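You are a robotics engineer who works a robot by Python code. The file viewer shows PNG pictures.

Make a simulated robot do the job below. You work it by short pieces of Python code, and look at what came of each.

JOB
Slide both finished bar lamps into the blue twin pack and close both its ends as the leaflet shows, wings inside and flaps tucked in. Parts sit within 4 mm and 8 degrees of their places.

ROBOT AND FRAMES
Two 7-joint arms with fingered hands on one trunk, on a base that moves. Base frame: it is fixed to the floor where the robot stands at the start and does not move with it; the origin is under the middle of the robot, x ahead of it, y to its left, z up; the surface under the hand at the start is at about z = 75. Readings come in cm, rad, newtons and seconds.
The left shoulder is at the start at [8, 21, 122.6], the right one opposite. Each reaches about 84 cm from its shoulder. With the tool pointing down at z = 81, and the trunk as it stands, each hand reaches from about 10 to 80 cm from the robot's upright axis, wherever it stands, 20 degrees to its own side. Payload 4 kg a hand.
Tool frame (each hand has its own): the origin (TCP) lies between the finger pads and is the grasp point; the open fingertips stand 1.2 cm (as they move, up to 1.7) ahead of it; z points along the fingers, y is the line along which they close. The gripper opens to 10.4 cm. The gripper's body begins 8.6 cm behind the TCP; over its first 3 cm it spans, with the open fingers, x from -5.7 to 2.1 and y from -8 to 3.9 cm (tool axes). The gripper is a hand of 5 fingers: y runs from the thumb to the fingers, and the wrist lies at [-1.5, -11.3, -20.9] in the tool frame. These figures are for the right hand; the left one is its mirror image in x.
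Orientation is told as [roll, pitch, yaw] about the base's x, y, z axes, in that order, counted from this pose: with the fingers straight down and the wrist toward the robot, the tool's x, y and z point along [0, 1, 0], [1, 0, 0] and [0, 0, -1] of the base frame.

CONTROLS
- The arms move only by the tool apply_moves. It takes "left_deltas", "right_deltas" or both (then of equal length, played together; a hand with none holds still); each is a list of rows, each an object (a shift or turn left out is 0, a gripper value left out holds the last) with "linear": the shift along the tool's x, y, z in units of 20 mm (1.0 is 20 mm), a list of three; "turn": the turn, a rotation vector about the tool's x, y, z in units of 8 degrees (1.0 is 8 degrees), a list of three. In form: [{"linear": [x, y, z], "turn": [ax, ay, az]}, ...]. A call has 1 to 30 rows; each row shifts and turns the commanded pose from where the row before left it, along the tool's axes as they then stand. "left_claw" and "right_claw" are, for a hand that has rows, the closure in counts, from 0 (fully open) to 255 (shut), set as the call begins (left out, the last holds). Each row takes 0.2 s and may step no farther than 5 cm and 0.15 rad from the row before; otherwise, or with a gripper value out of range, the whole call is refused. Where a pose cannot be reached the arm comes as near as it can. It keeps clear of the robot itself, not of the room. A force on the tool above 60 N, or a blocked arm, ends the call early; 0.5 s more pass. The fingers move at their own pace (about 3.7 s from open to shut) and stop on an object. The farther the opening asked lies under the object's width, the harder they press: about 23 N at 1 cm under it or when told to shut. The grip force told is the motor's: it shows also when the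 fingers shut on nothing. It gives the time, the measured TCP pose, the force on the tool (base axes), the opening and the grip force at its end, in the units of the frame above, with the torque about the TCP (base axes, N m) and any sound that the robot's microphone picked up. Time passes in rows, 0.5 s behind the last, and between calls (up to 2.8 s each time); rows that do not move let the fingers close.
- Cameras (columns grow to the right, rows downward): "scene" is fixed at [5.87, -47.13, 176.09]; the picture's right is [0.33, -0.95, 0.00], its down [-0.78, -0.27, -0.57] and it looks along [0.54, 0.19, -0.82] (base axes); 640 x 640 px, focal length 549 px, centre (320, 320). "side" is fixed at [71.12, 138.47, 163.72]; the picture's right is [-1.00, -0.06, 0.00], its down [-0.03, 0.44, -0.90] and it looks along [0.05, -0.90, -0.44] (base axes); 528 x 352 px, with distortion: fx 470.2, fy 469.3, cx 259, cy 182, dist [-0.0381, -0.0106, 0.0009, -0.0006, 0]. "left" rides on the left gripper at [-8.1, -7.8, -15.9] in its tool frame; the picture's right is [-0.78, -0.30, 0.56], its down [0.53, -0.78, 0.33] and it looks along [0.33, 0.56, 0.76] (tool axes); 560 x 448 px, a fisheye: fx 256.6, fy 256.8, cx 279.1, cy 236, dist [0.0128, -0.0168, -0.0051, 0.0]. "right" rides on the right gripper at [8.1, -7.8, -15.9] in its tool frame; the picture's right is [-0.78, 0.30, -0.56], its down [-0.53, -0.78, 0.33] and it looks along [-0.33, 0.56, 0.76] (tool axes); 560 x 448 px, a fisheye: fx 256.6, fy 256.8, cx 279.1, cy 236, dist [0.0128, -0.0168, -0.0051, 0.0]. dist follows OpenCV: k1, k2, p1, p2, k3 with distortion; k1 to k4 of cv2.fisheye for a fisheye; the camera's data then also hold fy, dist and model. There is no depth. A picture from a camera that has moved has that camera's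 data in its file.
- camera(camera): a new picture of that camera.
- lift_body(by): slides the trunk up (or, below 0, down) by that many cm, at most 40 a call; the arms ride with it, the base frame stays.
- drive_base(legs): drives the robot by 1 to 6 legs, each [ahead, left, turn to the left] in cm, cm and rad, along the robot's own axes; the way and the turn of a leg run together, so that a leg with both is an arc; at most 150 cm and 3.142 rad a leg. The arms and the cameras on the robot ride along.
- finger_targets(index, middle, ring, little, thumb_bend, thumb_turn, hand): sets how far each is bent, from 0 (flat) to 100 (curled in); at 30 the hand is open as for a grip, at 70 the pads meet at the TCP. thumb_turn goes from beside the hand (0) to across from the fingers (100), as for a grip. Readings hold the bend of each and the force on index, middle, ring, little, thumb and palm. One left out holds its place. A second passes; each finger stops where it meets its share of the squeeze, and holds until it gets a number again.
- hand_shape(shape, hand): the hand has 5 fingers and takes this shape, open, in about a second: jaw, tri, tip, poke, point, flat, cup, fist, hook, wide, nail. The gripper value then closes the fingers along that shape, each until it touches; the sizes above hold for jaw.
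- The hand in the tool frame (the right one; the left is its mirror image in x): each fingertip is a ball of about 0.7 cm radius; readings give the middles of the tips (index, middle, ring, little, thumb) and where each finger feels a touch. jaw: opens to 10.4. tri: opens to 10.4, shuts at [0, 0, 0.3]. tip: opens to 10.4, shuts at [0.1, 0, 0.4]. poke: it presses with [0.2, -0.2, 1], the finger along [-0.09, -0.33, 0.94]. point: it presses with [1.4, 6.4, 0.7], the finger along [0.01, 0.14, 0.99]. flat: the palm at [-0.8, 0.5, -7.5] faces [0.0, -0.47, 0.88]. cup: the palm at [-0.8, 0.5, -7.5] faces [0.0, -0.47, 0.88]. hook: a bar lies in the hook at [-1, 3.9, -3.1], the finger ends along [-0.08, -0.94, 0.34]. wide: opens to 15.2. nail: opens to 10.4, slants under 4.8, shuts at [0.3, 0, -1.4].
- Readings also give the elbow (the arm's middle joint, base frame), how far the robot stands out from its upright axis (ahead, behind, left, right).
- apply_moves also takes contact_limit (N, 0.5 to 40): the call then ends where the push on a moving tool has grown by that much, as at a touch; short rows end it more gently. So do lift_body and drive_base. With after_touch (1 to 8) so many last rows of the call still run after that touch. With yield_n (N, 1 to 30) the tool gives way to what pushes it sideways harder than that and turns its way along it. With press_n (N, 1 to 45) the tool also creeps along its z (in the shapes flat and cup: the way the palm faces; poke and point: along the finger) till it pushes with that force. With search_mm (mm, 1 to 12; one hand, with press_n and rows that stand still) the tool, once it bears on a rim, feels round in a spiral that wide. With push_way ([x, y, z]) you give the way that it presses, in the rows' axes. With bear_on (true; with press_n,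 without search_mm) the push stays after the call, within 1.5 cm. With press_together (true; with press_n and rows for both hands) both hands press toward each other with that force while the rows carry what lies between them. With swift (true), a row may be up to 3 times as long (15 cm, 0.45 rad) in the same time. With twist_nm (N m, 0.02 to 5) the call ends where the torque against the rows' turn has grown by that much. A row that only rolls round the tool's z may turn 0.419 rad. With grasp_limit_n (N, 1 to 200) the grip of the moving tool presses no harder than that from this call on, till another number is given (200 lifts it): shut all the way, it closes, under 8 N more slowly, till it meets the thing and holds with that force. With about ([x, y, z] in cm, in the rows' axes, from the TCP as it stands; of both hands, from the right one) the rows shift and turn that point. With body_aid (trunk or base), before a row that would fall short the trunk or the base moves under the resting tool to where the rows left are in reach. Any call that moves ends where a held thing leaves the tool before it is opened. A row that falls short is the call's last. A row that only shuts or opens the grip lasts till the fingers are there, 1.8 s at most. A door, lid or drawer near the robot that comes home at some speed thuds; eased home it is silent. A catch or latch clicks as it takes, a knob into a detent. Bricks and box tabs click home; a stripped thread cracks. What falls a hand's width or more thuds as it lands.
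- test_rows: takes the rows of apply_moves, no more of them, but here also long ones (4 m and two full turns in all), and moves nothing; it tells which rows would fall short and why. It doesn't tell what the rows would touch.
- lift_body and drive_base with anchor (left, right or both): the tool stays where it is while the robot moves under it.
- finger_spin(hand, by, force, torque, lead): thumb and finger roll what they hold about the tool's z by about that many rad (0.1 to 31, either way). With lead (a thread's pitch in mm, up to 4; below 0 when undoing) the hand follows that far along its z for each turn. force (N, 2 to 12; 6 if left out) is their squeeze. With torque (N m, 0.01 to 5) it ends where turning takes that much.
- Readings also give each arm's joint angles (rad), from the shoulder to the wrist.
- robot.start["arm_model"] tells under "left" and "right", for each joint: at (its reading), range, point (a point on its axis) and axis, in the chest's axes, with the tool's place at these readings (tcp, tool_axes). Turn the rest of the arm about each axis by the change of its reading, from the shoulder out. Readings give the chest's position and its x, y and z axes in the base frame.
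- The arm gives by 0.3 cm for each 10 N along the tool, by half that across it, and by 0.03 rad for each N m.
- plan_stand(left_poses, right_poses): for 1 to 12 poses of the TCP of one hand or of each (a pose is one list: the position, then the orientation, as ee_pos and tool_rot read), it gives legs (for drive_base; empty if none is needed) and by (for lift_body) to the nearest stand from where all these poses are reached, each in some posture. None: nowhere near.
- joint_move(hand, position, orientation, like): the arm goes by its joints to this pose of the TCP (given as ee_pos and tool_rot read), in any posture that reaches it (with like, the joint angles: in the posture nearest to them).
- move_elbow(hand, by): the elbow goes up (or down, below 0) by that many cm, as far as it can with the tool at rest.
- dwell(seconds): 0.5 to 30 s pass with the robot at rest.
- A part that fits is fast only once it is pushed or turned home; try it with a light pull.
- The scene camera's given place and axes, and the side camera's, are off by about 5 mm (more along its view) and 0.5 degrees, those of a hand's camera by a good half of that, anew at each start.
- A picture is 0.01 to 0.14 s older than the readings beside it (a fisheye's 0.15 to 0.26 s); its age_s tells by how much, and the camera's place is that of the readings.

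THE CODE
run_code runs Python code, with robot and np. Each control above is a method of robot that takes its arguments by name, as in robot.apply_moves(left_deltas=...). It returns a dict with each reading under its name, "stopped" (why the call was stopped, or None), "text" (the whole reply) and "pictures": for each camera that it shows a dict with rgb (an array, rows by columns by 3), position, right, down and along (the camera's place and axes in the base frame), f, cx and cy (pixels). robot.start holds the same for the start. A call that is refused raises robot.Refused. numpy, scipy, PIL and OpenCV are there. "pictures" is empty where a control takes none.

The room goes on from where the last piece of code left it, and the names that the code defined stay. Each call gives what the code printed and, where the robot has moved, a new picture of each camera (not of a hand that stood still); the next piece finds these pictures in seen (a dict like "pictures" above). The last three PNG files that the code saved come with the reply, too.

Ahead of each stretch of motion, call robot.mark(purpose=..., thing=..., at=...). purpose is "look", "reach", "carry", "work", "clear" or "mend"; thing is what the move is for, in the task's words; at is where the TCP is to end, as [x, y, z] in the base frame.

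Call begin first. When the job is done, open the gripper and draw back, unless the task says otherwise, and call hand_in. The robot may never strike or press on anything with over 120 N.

Request:
begin()

```text
The code runs in /workdir/runs/start0.
t: 0.0
left_ee_pos: [45.12, 14.84, 100.43]
left_tool_rot: [-0.001, 0.002, 0.001]
left_ft_force: [0.2, -0.3, 0.0]
left_wrist_torque: [0.0, -0.03, -0.01]
left_gripper_width: 10.38
left_finger_force: 0.1
left_shape: jaw
left_bend: [30.0, 30.0, 30.0, 30.0, 30.0, 97.0]
left_finger forces: [0.0, 0.1, 0.1, 0.1, 0.0, 0.1]
left_fingertips: [[-0.59, 5.76, 0.28], [1.18, 5.95, 0.37], [2.8, 6.04, 0.05], [4.3, 5.75, -1.94], [0.03, -5.91, 0.2]]
left_joint angles: [-0.108, 0.468, -0.089, 2.121, -0.086, -1.948, 0.141]
left_elbow: [19.49, 20.01, 94.89]
right_ee_pos: [44.5, -14.22, 101.19]
right_tool_rot: [0.0, 0.003, 0.0]
right_ft_force: [0.0, 0.1, 0.5]
right_wrist_torque: [-0.03, -0.02, -0.02]
right_gripper_width: 10.33
right_finger_force: 0.0
right_shape: jaw
right_bend: [30.0, 30.0, 30.0, 30.0, 30.0, 97.0]
right_finger forces: [0.0, 0.0, 0.1, 0.0, 0.0, 0.0]
right_fingertips: [[0.58, 5.86, 0.3], [-1.09, 5.86, 0.41], [-2.79, 5.87, 0.0], [-4.34, 5.75, -1.92], [0.0, -5.93, 0.19]]
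right_joint angles: [-0.255, 0.497, 0.054, 2.133, -0.159, -1.988, 0.087]
right_elbow: [20.1, -17.69, 95.26]
trunk travel left (down, up): [-60.1, 23.9]
robot x, y, heading: [-0.13, 0.05, 0.001]
stands out: [52.6, 27.0, 28.1, 28.9]
chest position: [0.24, -0.01, 122.52]
chest axes: [[1.0, 0.0, -0.0022], [0.0, 1.0, 0.0], [0.0022, 0.0, 1.0]]
at 0 s; pictures: scene, right, left, side
```

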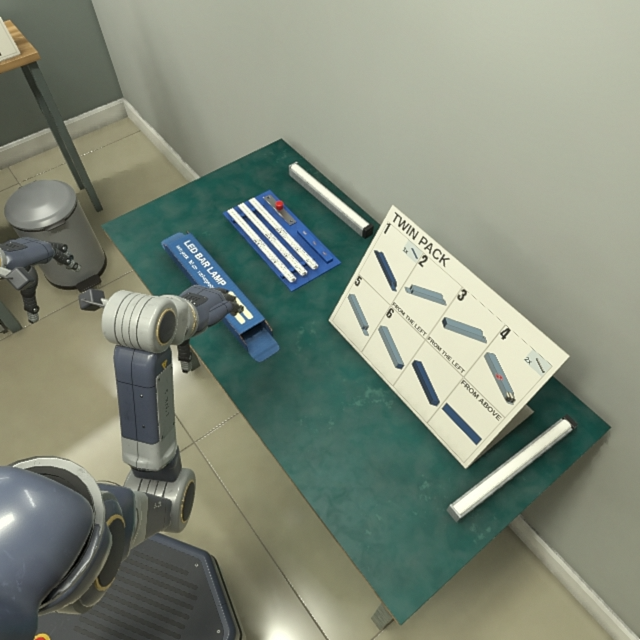

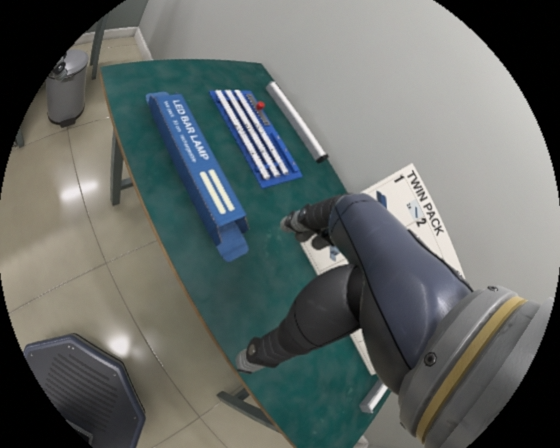

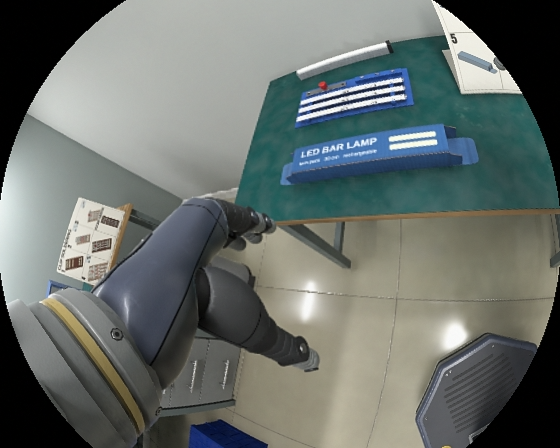

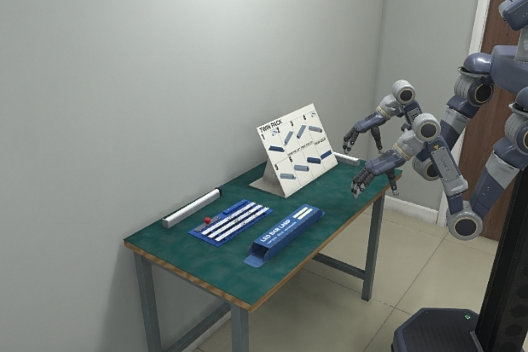

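```python
import cv2, os
from PIL import Image
print(robot.start.keys())
P=robot.start['pictures']
for k,v in P.items():
    print(k,{a:(b if a!='rgb' else b.shape) for a,b in v.items()})
def crop(img,x0,y0,x1,y1,s,name):
    im=Image.fromarray(img[y0:y1,x0:x1]).resize((int((x1-x0)*s),int((y1-y0)*s)),Image.BICUBIC)
    im.save(name)
crop(P['scene']['rgb'],320,195,590,480,4,'a.png')
crop(P['scene']['rgb'],140,150,390,380,4,'b.png')
crop(P['side']['rgb'],120,90,400,320,4,'c.png')
print(os.getcwd(), os.listdir('.'))
print(robot.start['arm_model'])
```

```text
dict_keys(['stopped', 'text', 't', 'left_ee_pos', 'left_tool_rot', 'left_ft_force', 'left_wrist_torque', 'left_gripper_width', 'left_finger_force', 'left_shape', 'left_bend', 'left_finger forces', 'left_fingertips', 'left_joint angles', 'left_elbow', 'right_ee_pos', 'right_tool_rot', 'right_ft_force', 'right_wrist_torque', 'right_gripper_width', 'right_finger_force', 'right_shape', 'right_bend', 'right_finger forces', 'right_fingertips', 'right_joint angles', 'right_elbow', 'trunk travel left (down, up)', 'robot x, y, heading', 'stands out', 'chest position', 'chest axes', 'pictures', 'arm_model'])
scene {'position': array([  5.87, -47.13, 176.09]), 'right': array([ 0.3262, -0.9453,  0.    ]), 'down': array([-0.7777, -0.2683, -0.5686]), 'along': array([ 0.5375,  0.1855, -0.8226]), 'f': 549.4, 'cx': 320.0, 'cy': 320.0, 'age_s': 0.052, 'rgb': (640, 640, 3)}
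right {'position': array([ 36.75,  -6.07, 117.38]), 'right': array([ 0.2958, -0.7761,  0.557 ]), 'down': array([-0.7773, -0.5345, -0.3319]), 'along': array([ 0.5553, -0.3348, -0.7613]), 'f': 256.6, 'cx': 279.1, 'cy': 236.0, 'fy': 256.8, 'dist': array([ 0.0128, -0.0168, -0.0051,  0.    ]), 'model': 'fisheye', 'age_s': 0.165, 'rgb': (448, 560, 3)}
left {'position': array([ 37.06,   6.54, 116.24]), 'right': array([-0.2966, -0.7764, -0.5559]), 'down': array([-0.7768,  0.5349, -0.3325]), 'along': array([ 0.5556,  0.3332, -0.7618]), 'f': 256.6, 'cx': 279.1, 'cy': 236.0, 'fy': 256.8, 'dist': array([ 0.0128, -0.0168, -0.0051,  0.    ]), 'model': 'fisheye', 'age_s': 0.192, 'rgb': (448, 560, 3)}
side {'position': array([ 71.12, 138.47, 163.72]), 'right': array([-0.9982, -0.06  ,  0.    ]), 'down': array([-0.0265,  0.4409, -0.8972]), 'along': array([ 0.0539, -0.8955, -0.4417]), 'f': 470.2, 'cx': 259.0, 'cy': 182.0, 'fy': 469.3, 'dist': array([-0.0381, -0.0106,  0.0009, -0.0006,  0.    ]), 'model': 'radial', 'age_s': 0.048, 'rgb': (352, 528, 3)}
/workdir/runs/start0 ['now.json', '.link', '.new', 'a.png', '.mark', 'c.png', '.shown', 'printed.txt', 'pics', 'b.png']
{'left': {'at': [-0.10786, 0.46688, -0.08866, 2.11988, -0.08639, -1.94779, 0.1419], 'range': [[-1.8675, 1.8675], [-1.15192, 2.16421], [-2.56563, 2.56563], [0.03491, 2.56563], [-2.86234, 2.86234], [-2.00713, 2.00713], [-3.00197, 3.00197]], 'point': [[7.71, 20.99, 7.03], [7.73, 20.99, 0.03], [11.77, 20.56, -8.0], [19.47, 19.91, -27.63], [22.69, 18.92, -18.42], [33.11, 16.24, -1.09], [37.34, 16.24, -6.67]], 'axis': [[-0.0022, 0.0, 1.0], [-0.1076, -0.9942, -0.0003], [-0.4495, 0.0484, 0.892], [-0.1858, -0.9818, -0.0403], [-0.5107, 0.1316, -0.8496], [-0.1127, -0.9899, -0.0856], [-0.6045, -0.0001, 0.7966]], 'slides': [False, False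, False, False, False, False, False], 'tcp': [44.52, 14.74, -21.98], 'tool_axes': [[0.0, 1.0, 0.0001], [1.0, 0.0, 0.0034], [0.0034, 0.0001, -1.0]]}, 'right': {'at': [-0.25569, 0.49812, 0.05428, 2.13279, -0.159, -1.98723, 0.08674], 'range': [[-1.8675, 1.8675], [-1.15192, 2.16421], [-2.56563, 2.56563], [0.03491, 2.56563], [-2.86234, 2.86234], [-2.00713, 2.00713], [-3.00197, 3.00197]], 'point': [[7.71, -21.01, 7.03], [7.73, -21.01, 0.03], [11.91, -19.92, -7.87], [19.93, -17.72, -27.26], [22.85, -17.35, -17.9], [32.67, -15.74, -0.09], [36.9, -15.73, -5.67]], 'axis': [[0.0022, 0.0, -1.0], [0.2529, -0.9675, 0.0005], [0.4642, 0.1209, -0.8774], [0.2065, -0.9781, -0.0255], [0.4814, 0.0789, 0.8729], [0.0691, -0.9963, 0.0519], [0.6044, 0.0004, -0.7967]], 'slides': [False, False, False, False, False, False, False], 'tcp': [44.09, -14.23, -20.98], 'tool_axes': [[-0.0001, 1.0, 0.0004], [1.0, 0.0001, 0.0032], [0.0032, 0.0004, -1.0]]}}
at 0 s; pictures: a.png, b.png, c.png
```

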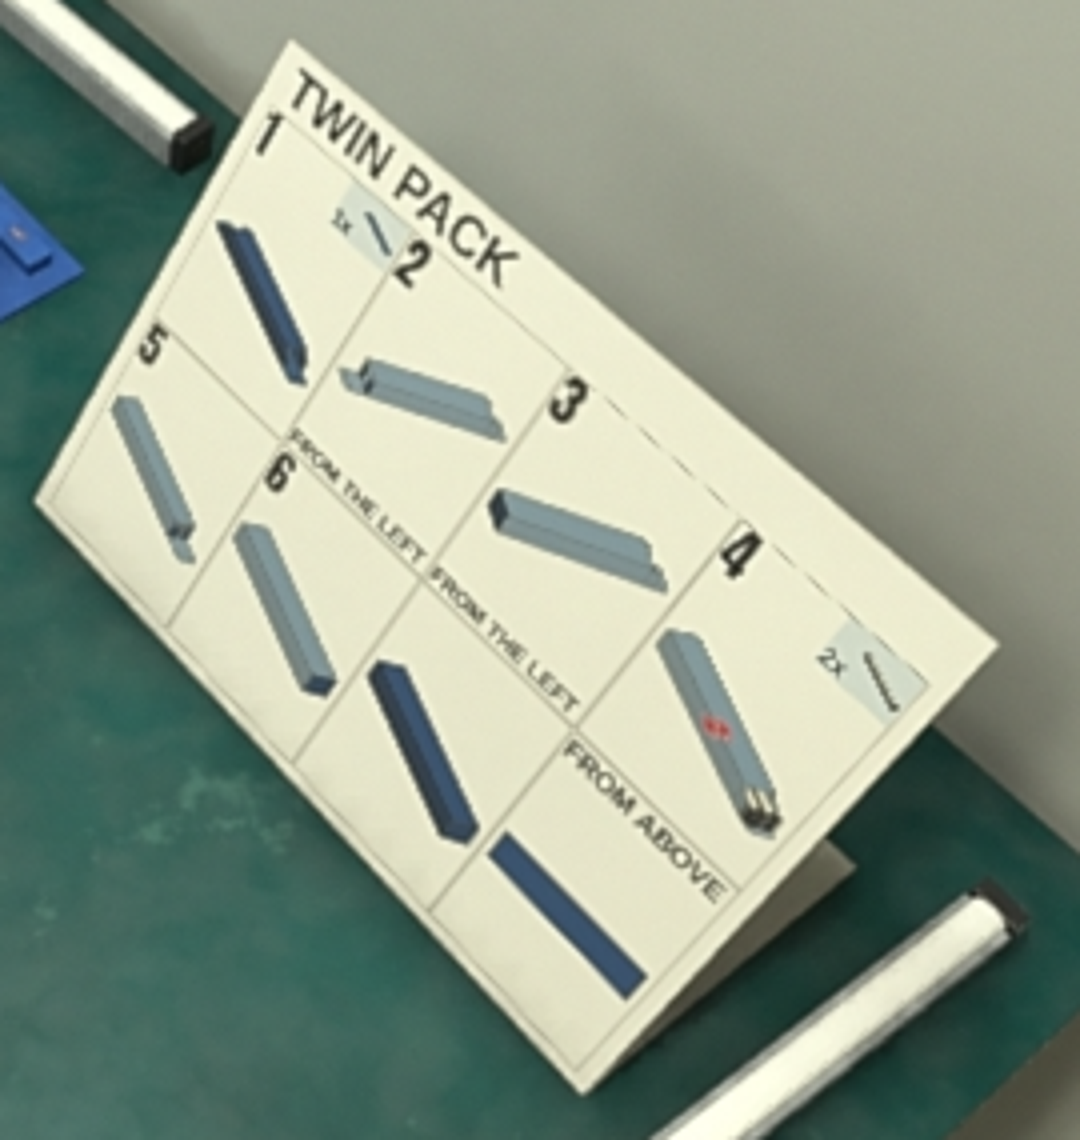

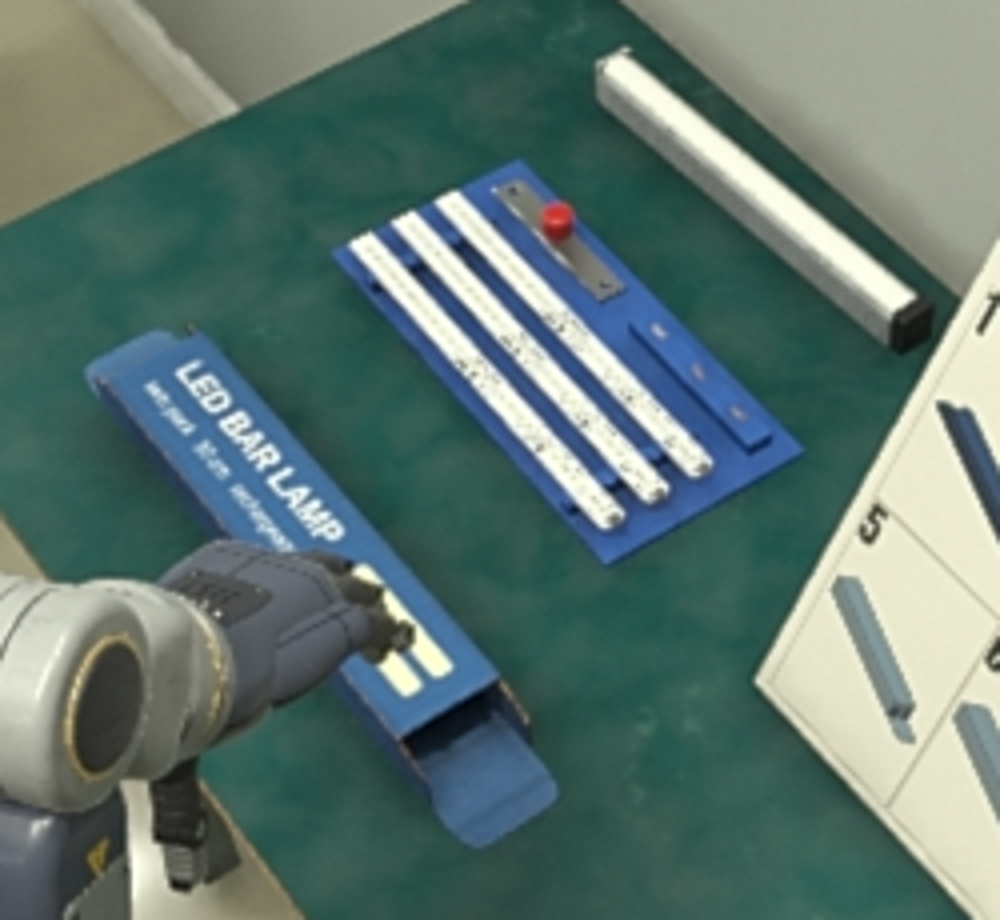

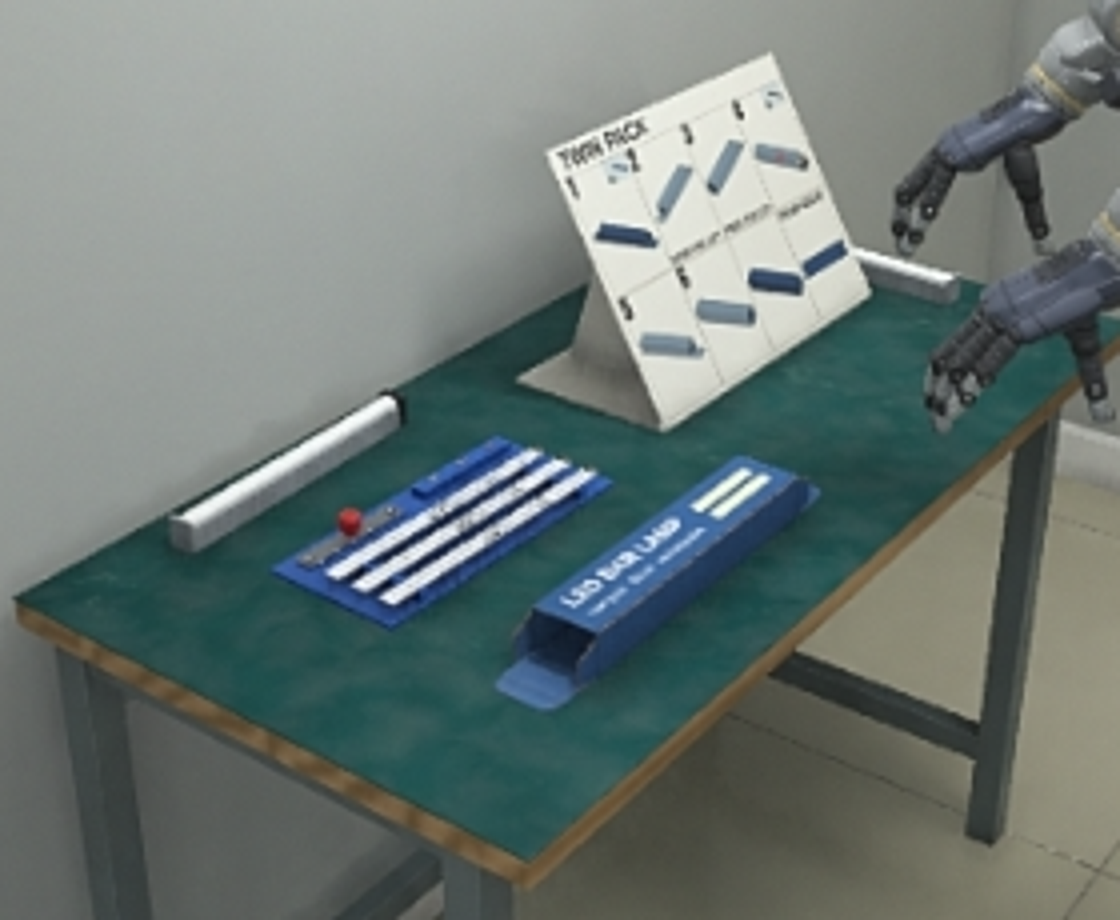

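```python
from scipy.spatial.transform import Rotation as Rot
def camR(c): return np.array([c['right'],c['down'],c['along']],float)
def Kof(c): return np.array([[c['f'],0,c['cx']],[0,c.get('fy',c['f']),c['cy']],[0,0,1]],float)
def proj(c,pts):
    pts=np.asarray(pts,float); sh=pts.shape[:-1]
    q=(pts.reshape(-1,3)-np.array(c['position']))@camR(c).T
    m=c.get('model'); f=c['f']; fy=c.get('fy',f)
    if m=='fisheye':
        r=np.hypot(q[:,0],q[:,1]); th=np.arctan2(r,q[:,2]); k=c['dist']
        td=th*(1+k[0]*th**2+k[1]*th**4+k[2]*th**6+k[3]*th**8)
        x=q[:,0]/np.maximum(r,1e-9)*td; y=q[:,1]/np.maximum(r,1e-9)*td
    else:
        x=q[:,0]/q[:,2]; y=q[:,1]/q[:,2]
        if m=='radial':
            k1,k2,p1,p2,k3=c['dist']; r2=x*x+y*y; s=1+k1*r2+k2*r2*r2+k3*r2**3
            x,y=x*s+2*p1*x*y+p2*(r2+2*x*x), y*s+p1*(r2+2*y*y)+2*p2*x*y
    return np.stack([f*x+c['cx'],fy*y+c['cy']],-1).reshape(*sh,2)
def ray(c,uv):
    uv=np.array(uv,float).reshape(1,1,2); m=c.get('model')
    if m=='fisheye': n=cv2.fisheye.undistortPoints(uv,Kof(c),np.array(c['dist'],float)).ravel()
    elif m=='radial': n=cv2.undistortPoints(uv,Kof(c),np.array(c['dist'],float)).ravel()
    else: n=(uv.ravel()-[c['cx'],c['cy']])/c['f']
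    d=camR(c).T@np.array([n[0],n[1],1]); return np.array(c['position'],float),d/np.linalg.norm(d)
def onz(c,uv,z):
    o,d=ray(c,uv); return o+d*(z-o[2])/d[2]
def tri(obs):
    A=np.zeros((3,3));b=np.zeros(3);rs=[]
    for c,uv in obs:
        o,d=ray(c,uv); M=np.eye(3)-np.outer(d,d); A+=M;b+=M@o; rs.append((o,M))
    p=np.linalg.solve(A,b); return p.round(2),[round(float(np.linalg.norm(M@(p-o))),2) for o,M in rs]
def avg(name,n=8):
    acc=None
    for i in range(n):
        r=robot.camera(camera=name); c=r['pictures'][name]
        acc=c['rgb'].astype(float) if acc is None else acc+c['rgb']
    c=dict(c); c['rgb']=(acc/n).round().astype(np.uint8); return c
def zoom(c,x0,y0,x1,y1,s,name,pts=None,lines=None,gain=1.0,gamma=1.0,grid=10):
    img=c['rgb']
    M=np.array([[1/s,0,x0],[0,1/s,y0]],float)
    im=cv2.warpAffine(img,M,(int((x1-x0)*s),int((y1-y0)*s)),flags=cv2.INTER_CUBIC|cv2.WARP_INVERSE_MAP)
    im=np.clip(255*gain*(im/255.)**gamma,0,255).astype(np.uint8).copy()
    if grid:
        for x in range(int(np.ceil(x0/grid))*grid,int(x1),grid):
            X=int((x-x0)*s); cv2.line(im,(X,0),(X,8),(255,255,0),1); cv2.putText(im,str(x),(X+2,20),0,0.35,(255,255,0),1)
        for y in range(int(np.ceil(y0/grid))*grid,int(y1),grid):
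            Y=int((y-y0)*s); cv2.line(im,(0,Y),(8,Y),(255,255,0),1); cv2.putText(im,str(y),(10,Y+4),0,0.35,(255,255,0),1)
    if pts is not None:
        for p in proj(c,np.array(pts)):
            cv2.circle(im,(int(round((p[0]-x0)*s)),int(round((p[1]-y0)*s))),3,(255,0,0),1,cv2.LINE_AA)
    if lines is not None:
        for L in lines:
            L=np.array(L,float)
            Q=np.concatenate([np.linspace(L[i],L[i+1],12) for i in range(len(L)-1)])
            uv=(proj(c,Q)-[x0,y0])*s
            cv2.polylines(im,[np.round(uv*16).astype(np.int32)],False,(255,60,0),1,cv2.LINE_AA,4)
    Image.fromarray(im).save(name)
A0={k:avg(k) for k in ['scene','side','left','right']}
r=robot.camera(camera='scene'); print(r['text'])
print(np.abs(A0['scene']['rgb'].astype(float)-P['scene']['rgb']).mean())
zoom(A0['scene'],215,290,295,370,12,'a.png',gamma=0.8)
zoom(A0['side'],235,225,305,280,14,'b.png',gamma=0.7)
zoom(A0['left'],270,30,490,200,5,'c.png',gamma=0.8)
```

```text
taken
0.6306005859375
at 0 s; pictures: a.png, b.png, c.png
```

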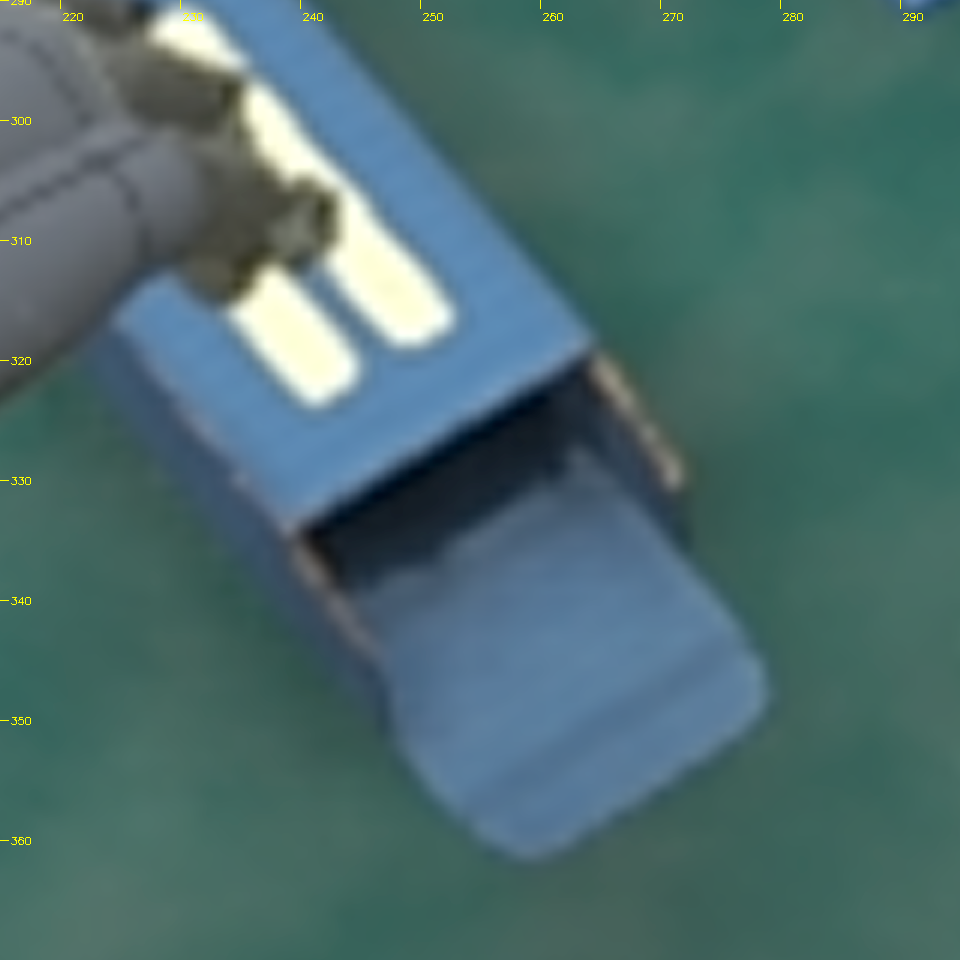

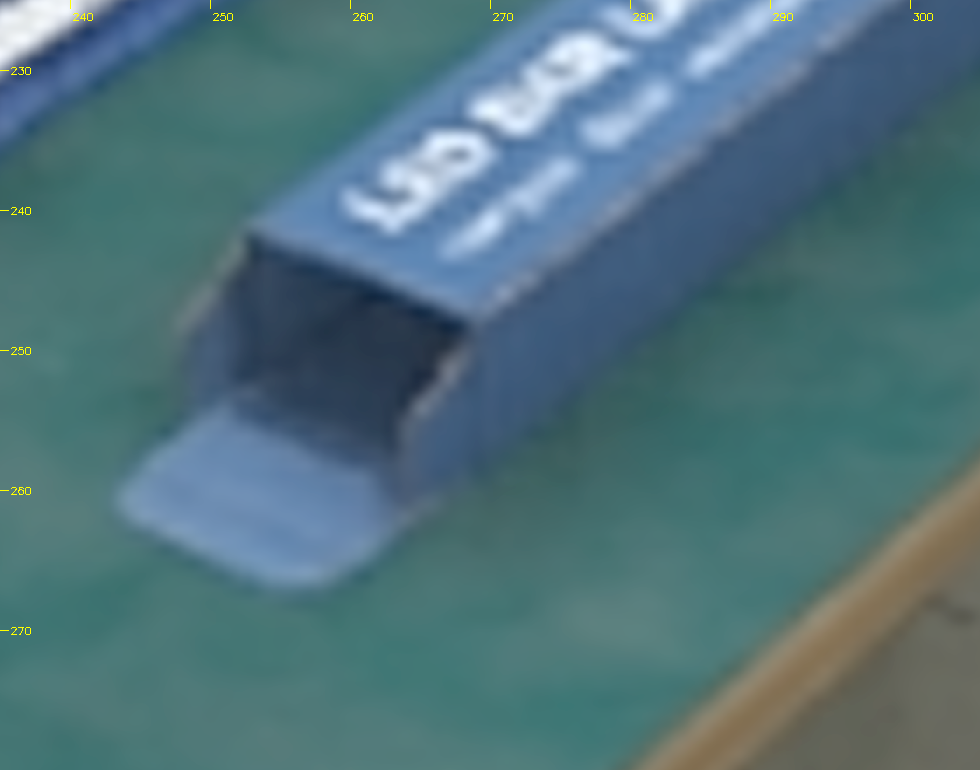

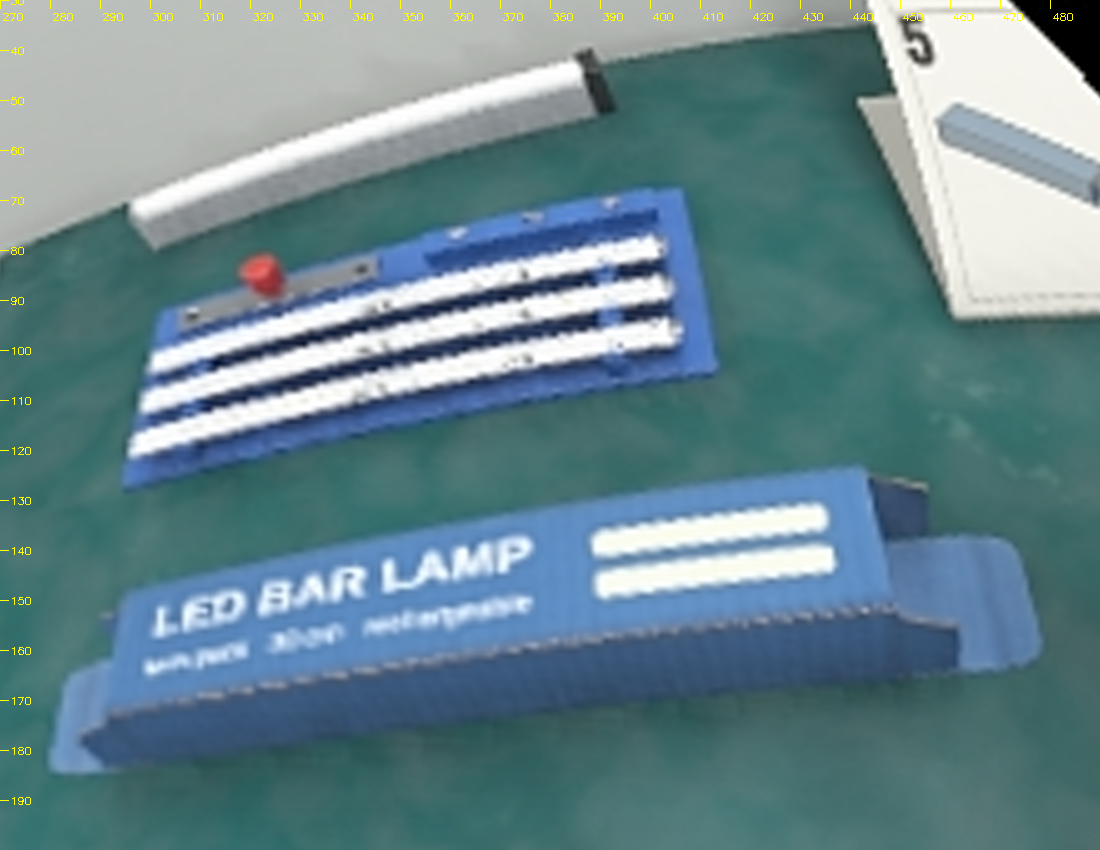

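```python
zoom(A0['right'],190,185,270,270,12,'a.png',gamma=0.7)
zoom(A0['right'],135,75,215,150,12,'b.png',gamma=0.7)
zoom(A0['scene'],150,220,230,290,12,'c.png',gamma=0.8)
```

```text
at 0 s; pictures: a.png, b.png, c.png
```

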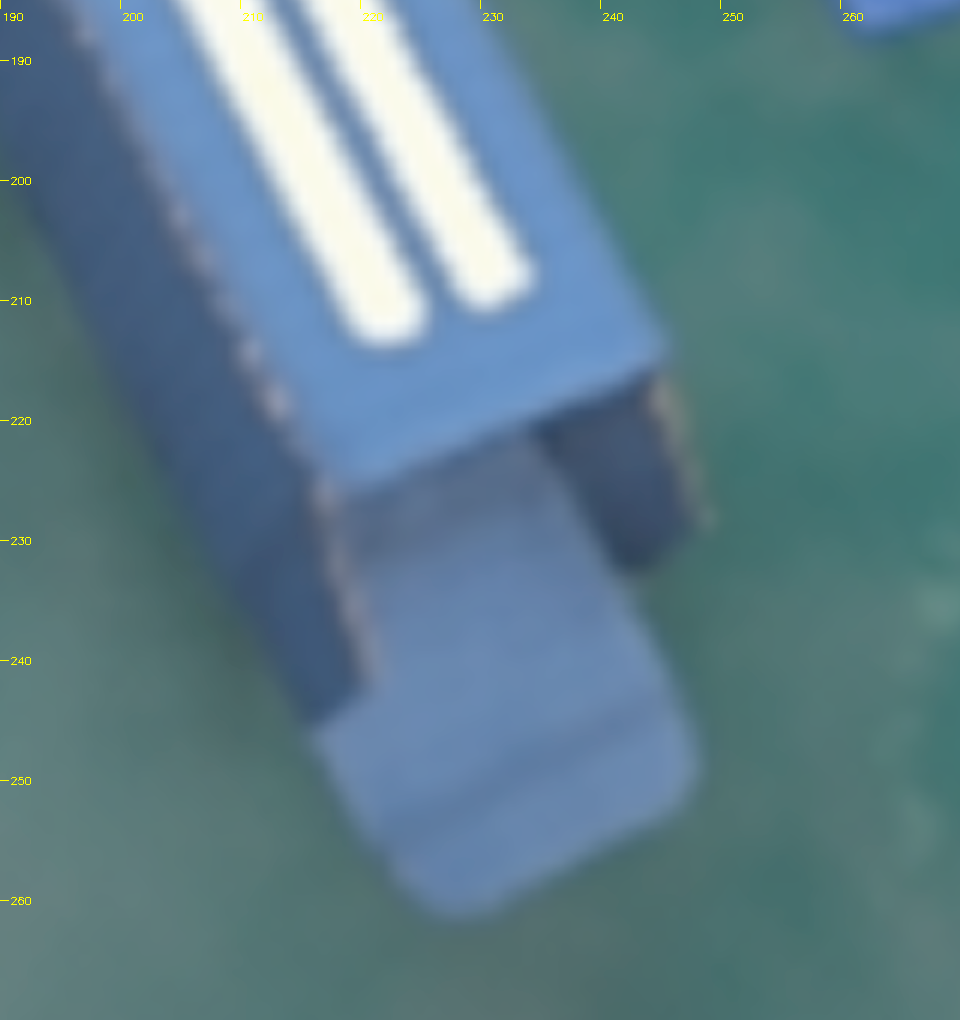

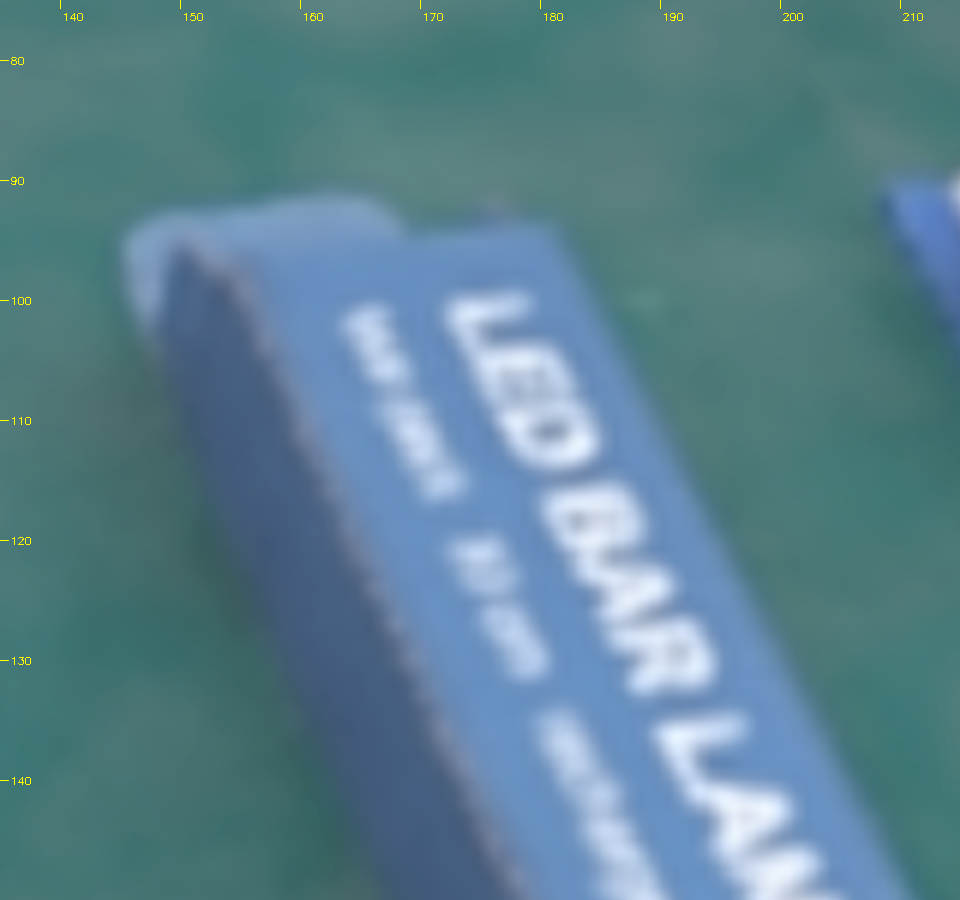

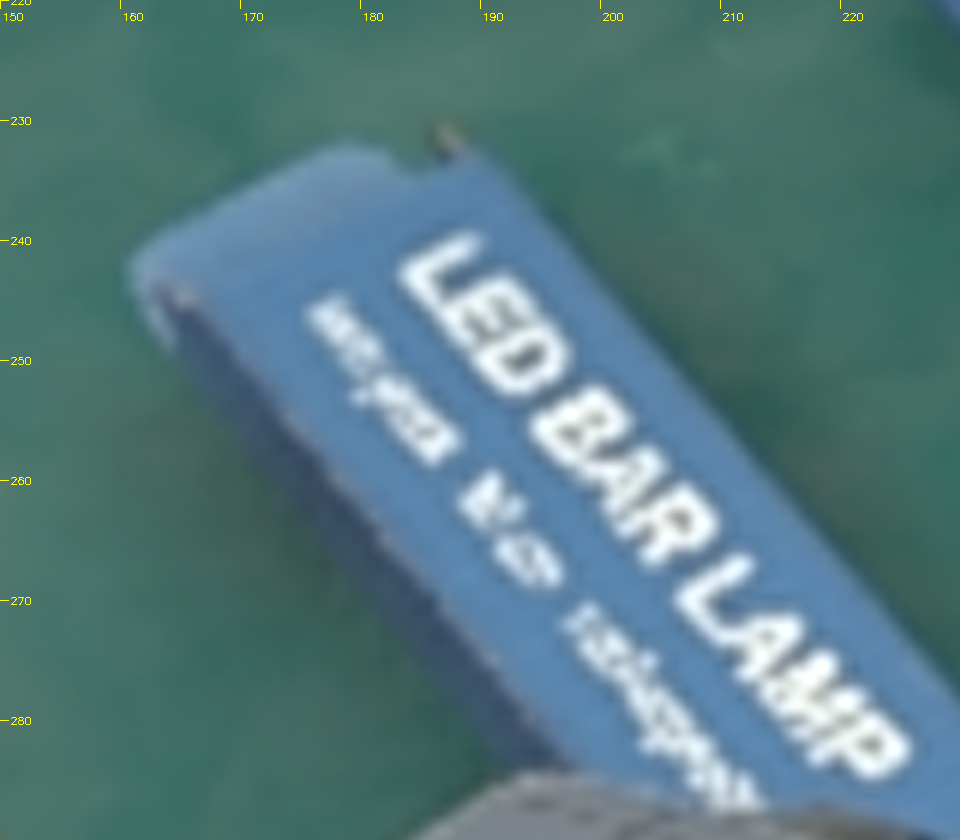

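```python
S,D,Lc,Rc=A0['scene'],A0['side'],A0['left'],A0['right']
obs={'RN':[(S,(239,334)),(Rc,(217,226)),(Lc,(449.2,151.5))],
'RF':[(S,(264.5,318.5)),(Rc,(246,215)),(Lc,(443,123.3))],
'LN':[(S,(166,245)),(Rc,(155,97)),(Lc,(291,173)),(D,(269,248))],
'LF':[(S,(189.5,232)),(Rc,(181,93.3)),(Lc,(294.5,148.5)),(D,(252.5,241.5))]}
for k,o in obs.items():
    print(k,tri(o),tri(o[1:3]),[onz(c,uv,79).round(2) for c,uv in o])
def ortho(c,z,xr,yr,s,name=None,gamma=1,grid=5):
    # image: up=+x, right=-y
    xs=np.arange(xr[1],xr[0],-1/s); ys=np.arange(yr[1],yr[0],-1/s)
    X,Y=np.meshgrid(xs,ys,indexing='ij'); pts=np.stack([X,Y,np.full_like(X,z)],-1)
    uv=proj(c,pts).astype(np.float32)
    im=cv2.remap(c['rgb'],uv[...,0],uv[...,1],cv2.INTER_CUBIC)
    im=np.clip(255*(im/255.)**gamma,0,255).astype(np.uint8).copy()
    if grid:
        for x in np.arange(np.ceil(xr[0]/grid)*grid,xr[1],grid):
            cv2.putText(im,'%g'%x,(2,int((xr[1]-x)*s)+4),0,0.4,(255,255,0),1)
            for y in np.arange(np.ceil(yr[0]/grid)*grid,yr[1],grid):
                cv2.drawMarker(im,(int(round((yr[1]-y)*s)),int(round((xr[1]-x)*s))),(255,255,0),cv2.MARKER_CROSS,4,1)
        for y in np.arange(np.ceil(yr[0]/grid)*grid,yr[1],grid):
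            cv2.putText(im,'%g'%y,(int((yr[1]-y)*s)-8,12),0,0.4,(255,255,0),1)
    if name: Image.fromarray(im).save(name)
    return im
ortho(S,75,(30,110),(-90,55),9,'a.png');
ortho(D,75,(30,110),(-90,55),9,'b.png');
ortho(Lc,75,(30,110),(-90,55),9,'c.png');
```

```text
RN (array([ 58.65, -10.99,  80.21]), [0.88, 0.39, 0.58]) (array([ 58.9 , -11.36,  78.91]), [0.12, 0.12]) [array([ 60.34, -10.24,  79.  ]), array([ 58.99, -11.36,  79.  ]), array([ 58.7 , -11.29,  79.  ])]
RF (array([ 64.07, -14.57,  80.07]), [0.92, 0.49, 0.56]) (array([ 64.74, -15.25,  78.37]), [0.09, 0.09]) [array([ 65.78, -13.82,  79.  ]), array([ 64.4 , -15.11,  79.  ]), array([ 64.17, -14.86,  79.  ])]
LN (array([75.76, 14.99, 79.86]), [1.2, 0.51, 0.49, 0.38]) (array([76.87, 15.32, 78.21]), [0.07, 0.07]) [array([77.84, 16.35, 79.  ]), array([76.16, 14.92, 79.  ]), array([75.95, 15.13, 79.  ]), array([75.43, 13.95, 79.  ])]
LF (array([81.22, 11.68, 79.93]), [1.19, 0.48, 0.45, 0.41]) (array([82.14, 11.81, 78.63]), [0.03, 0.03]) [array([83.46, 13.  , 79.  ]), array([81.76, 11.66, 79.  ]), array([81.64, 11.76, 79.  ]), array([80.93, 10.55, 79.  ])]
at 0 s; pictures: a.png, b.png, c.png
```

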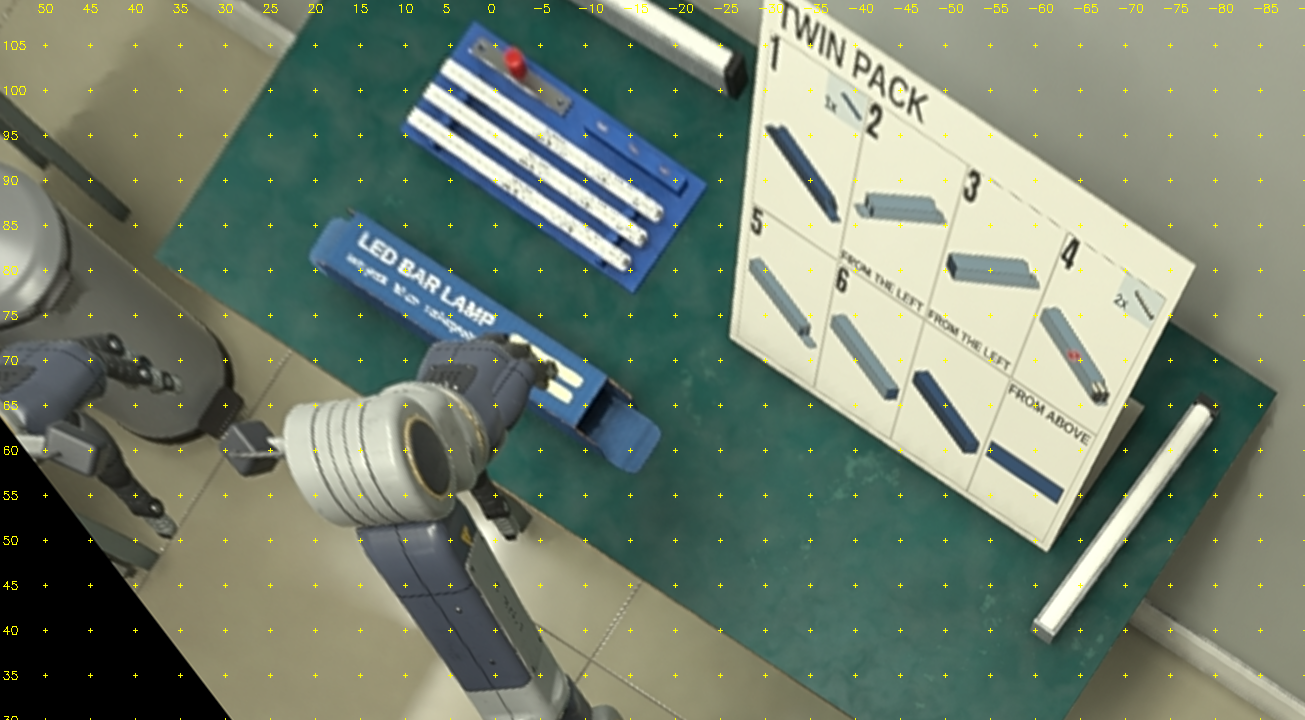

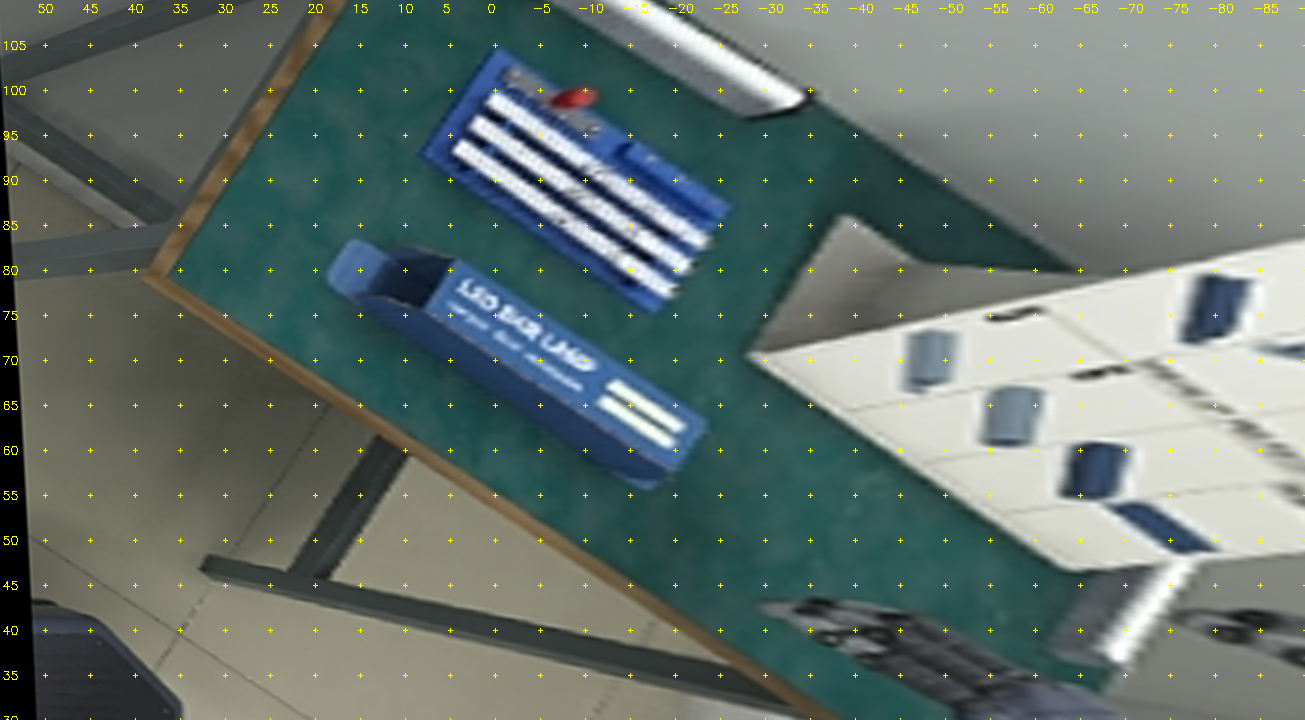

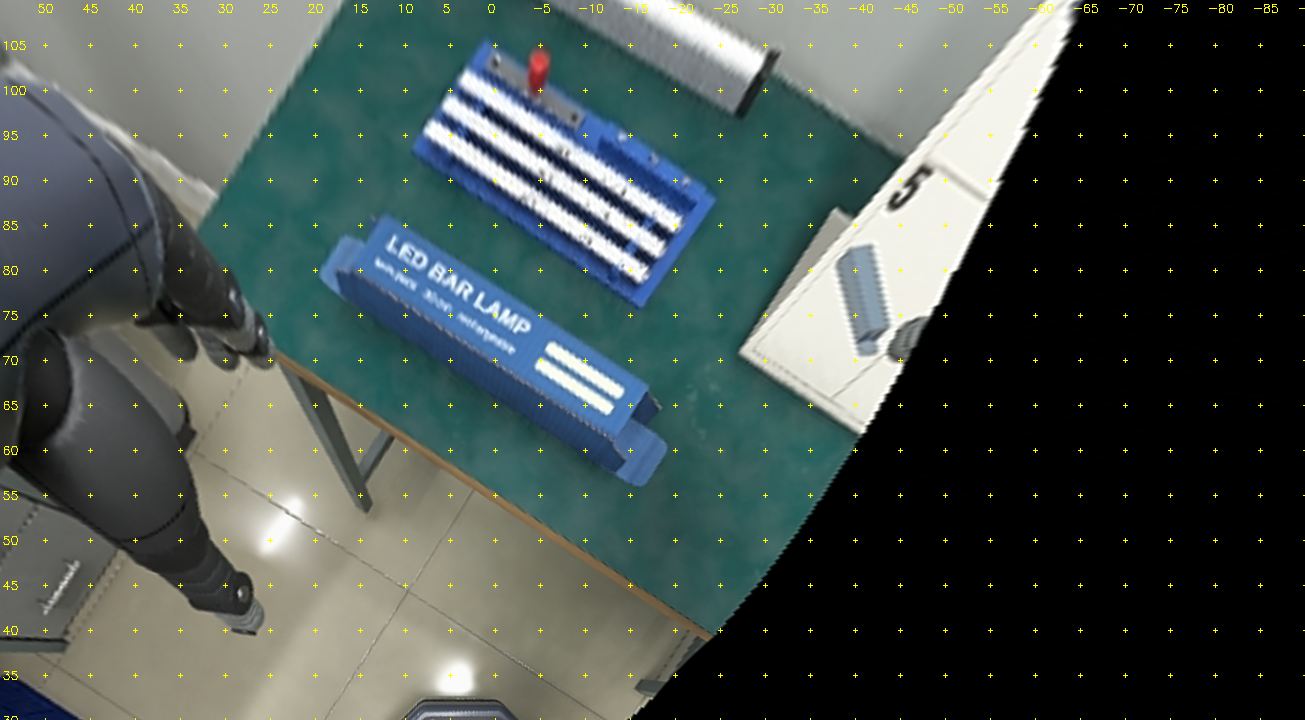

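```python
src=np.float32([[392.5,204.5],[569.5,355.5],[465.5,468],[328,319.5]])
W,H=1600,1100
dst=np.float32([[0,0],[W,0],[W,H],[0,H]])
Hm=cv2.getPerspectiveTransform(src,dst)
im=cv2.warpPerspective(S['rgb'],Hm,(W,H),flags=cv2.INTER_LANCZOS4)
Image.fromarray(im).save('a.png')
zoom(S,435,405,590,530,7,'b.png')
zoom(S,275,150,385,250,9,'c.png')
```

```text
at 0 s; pictures: a.png, b.png, c.png
```

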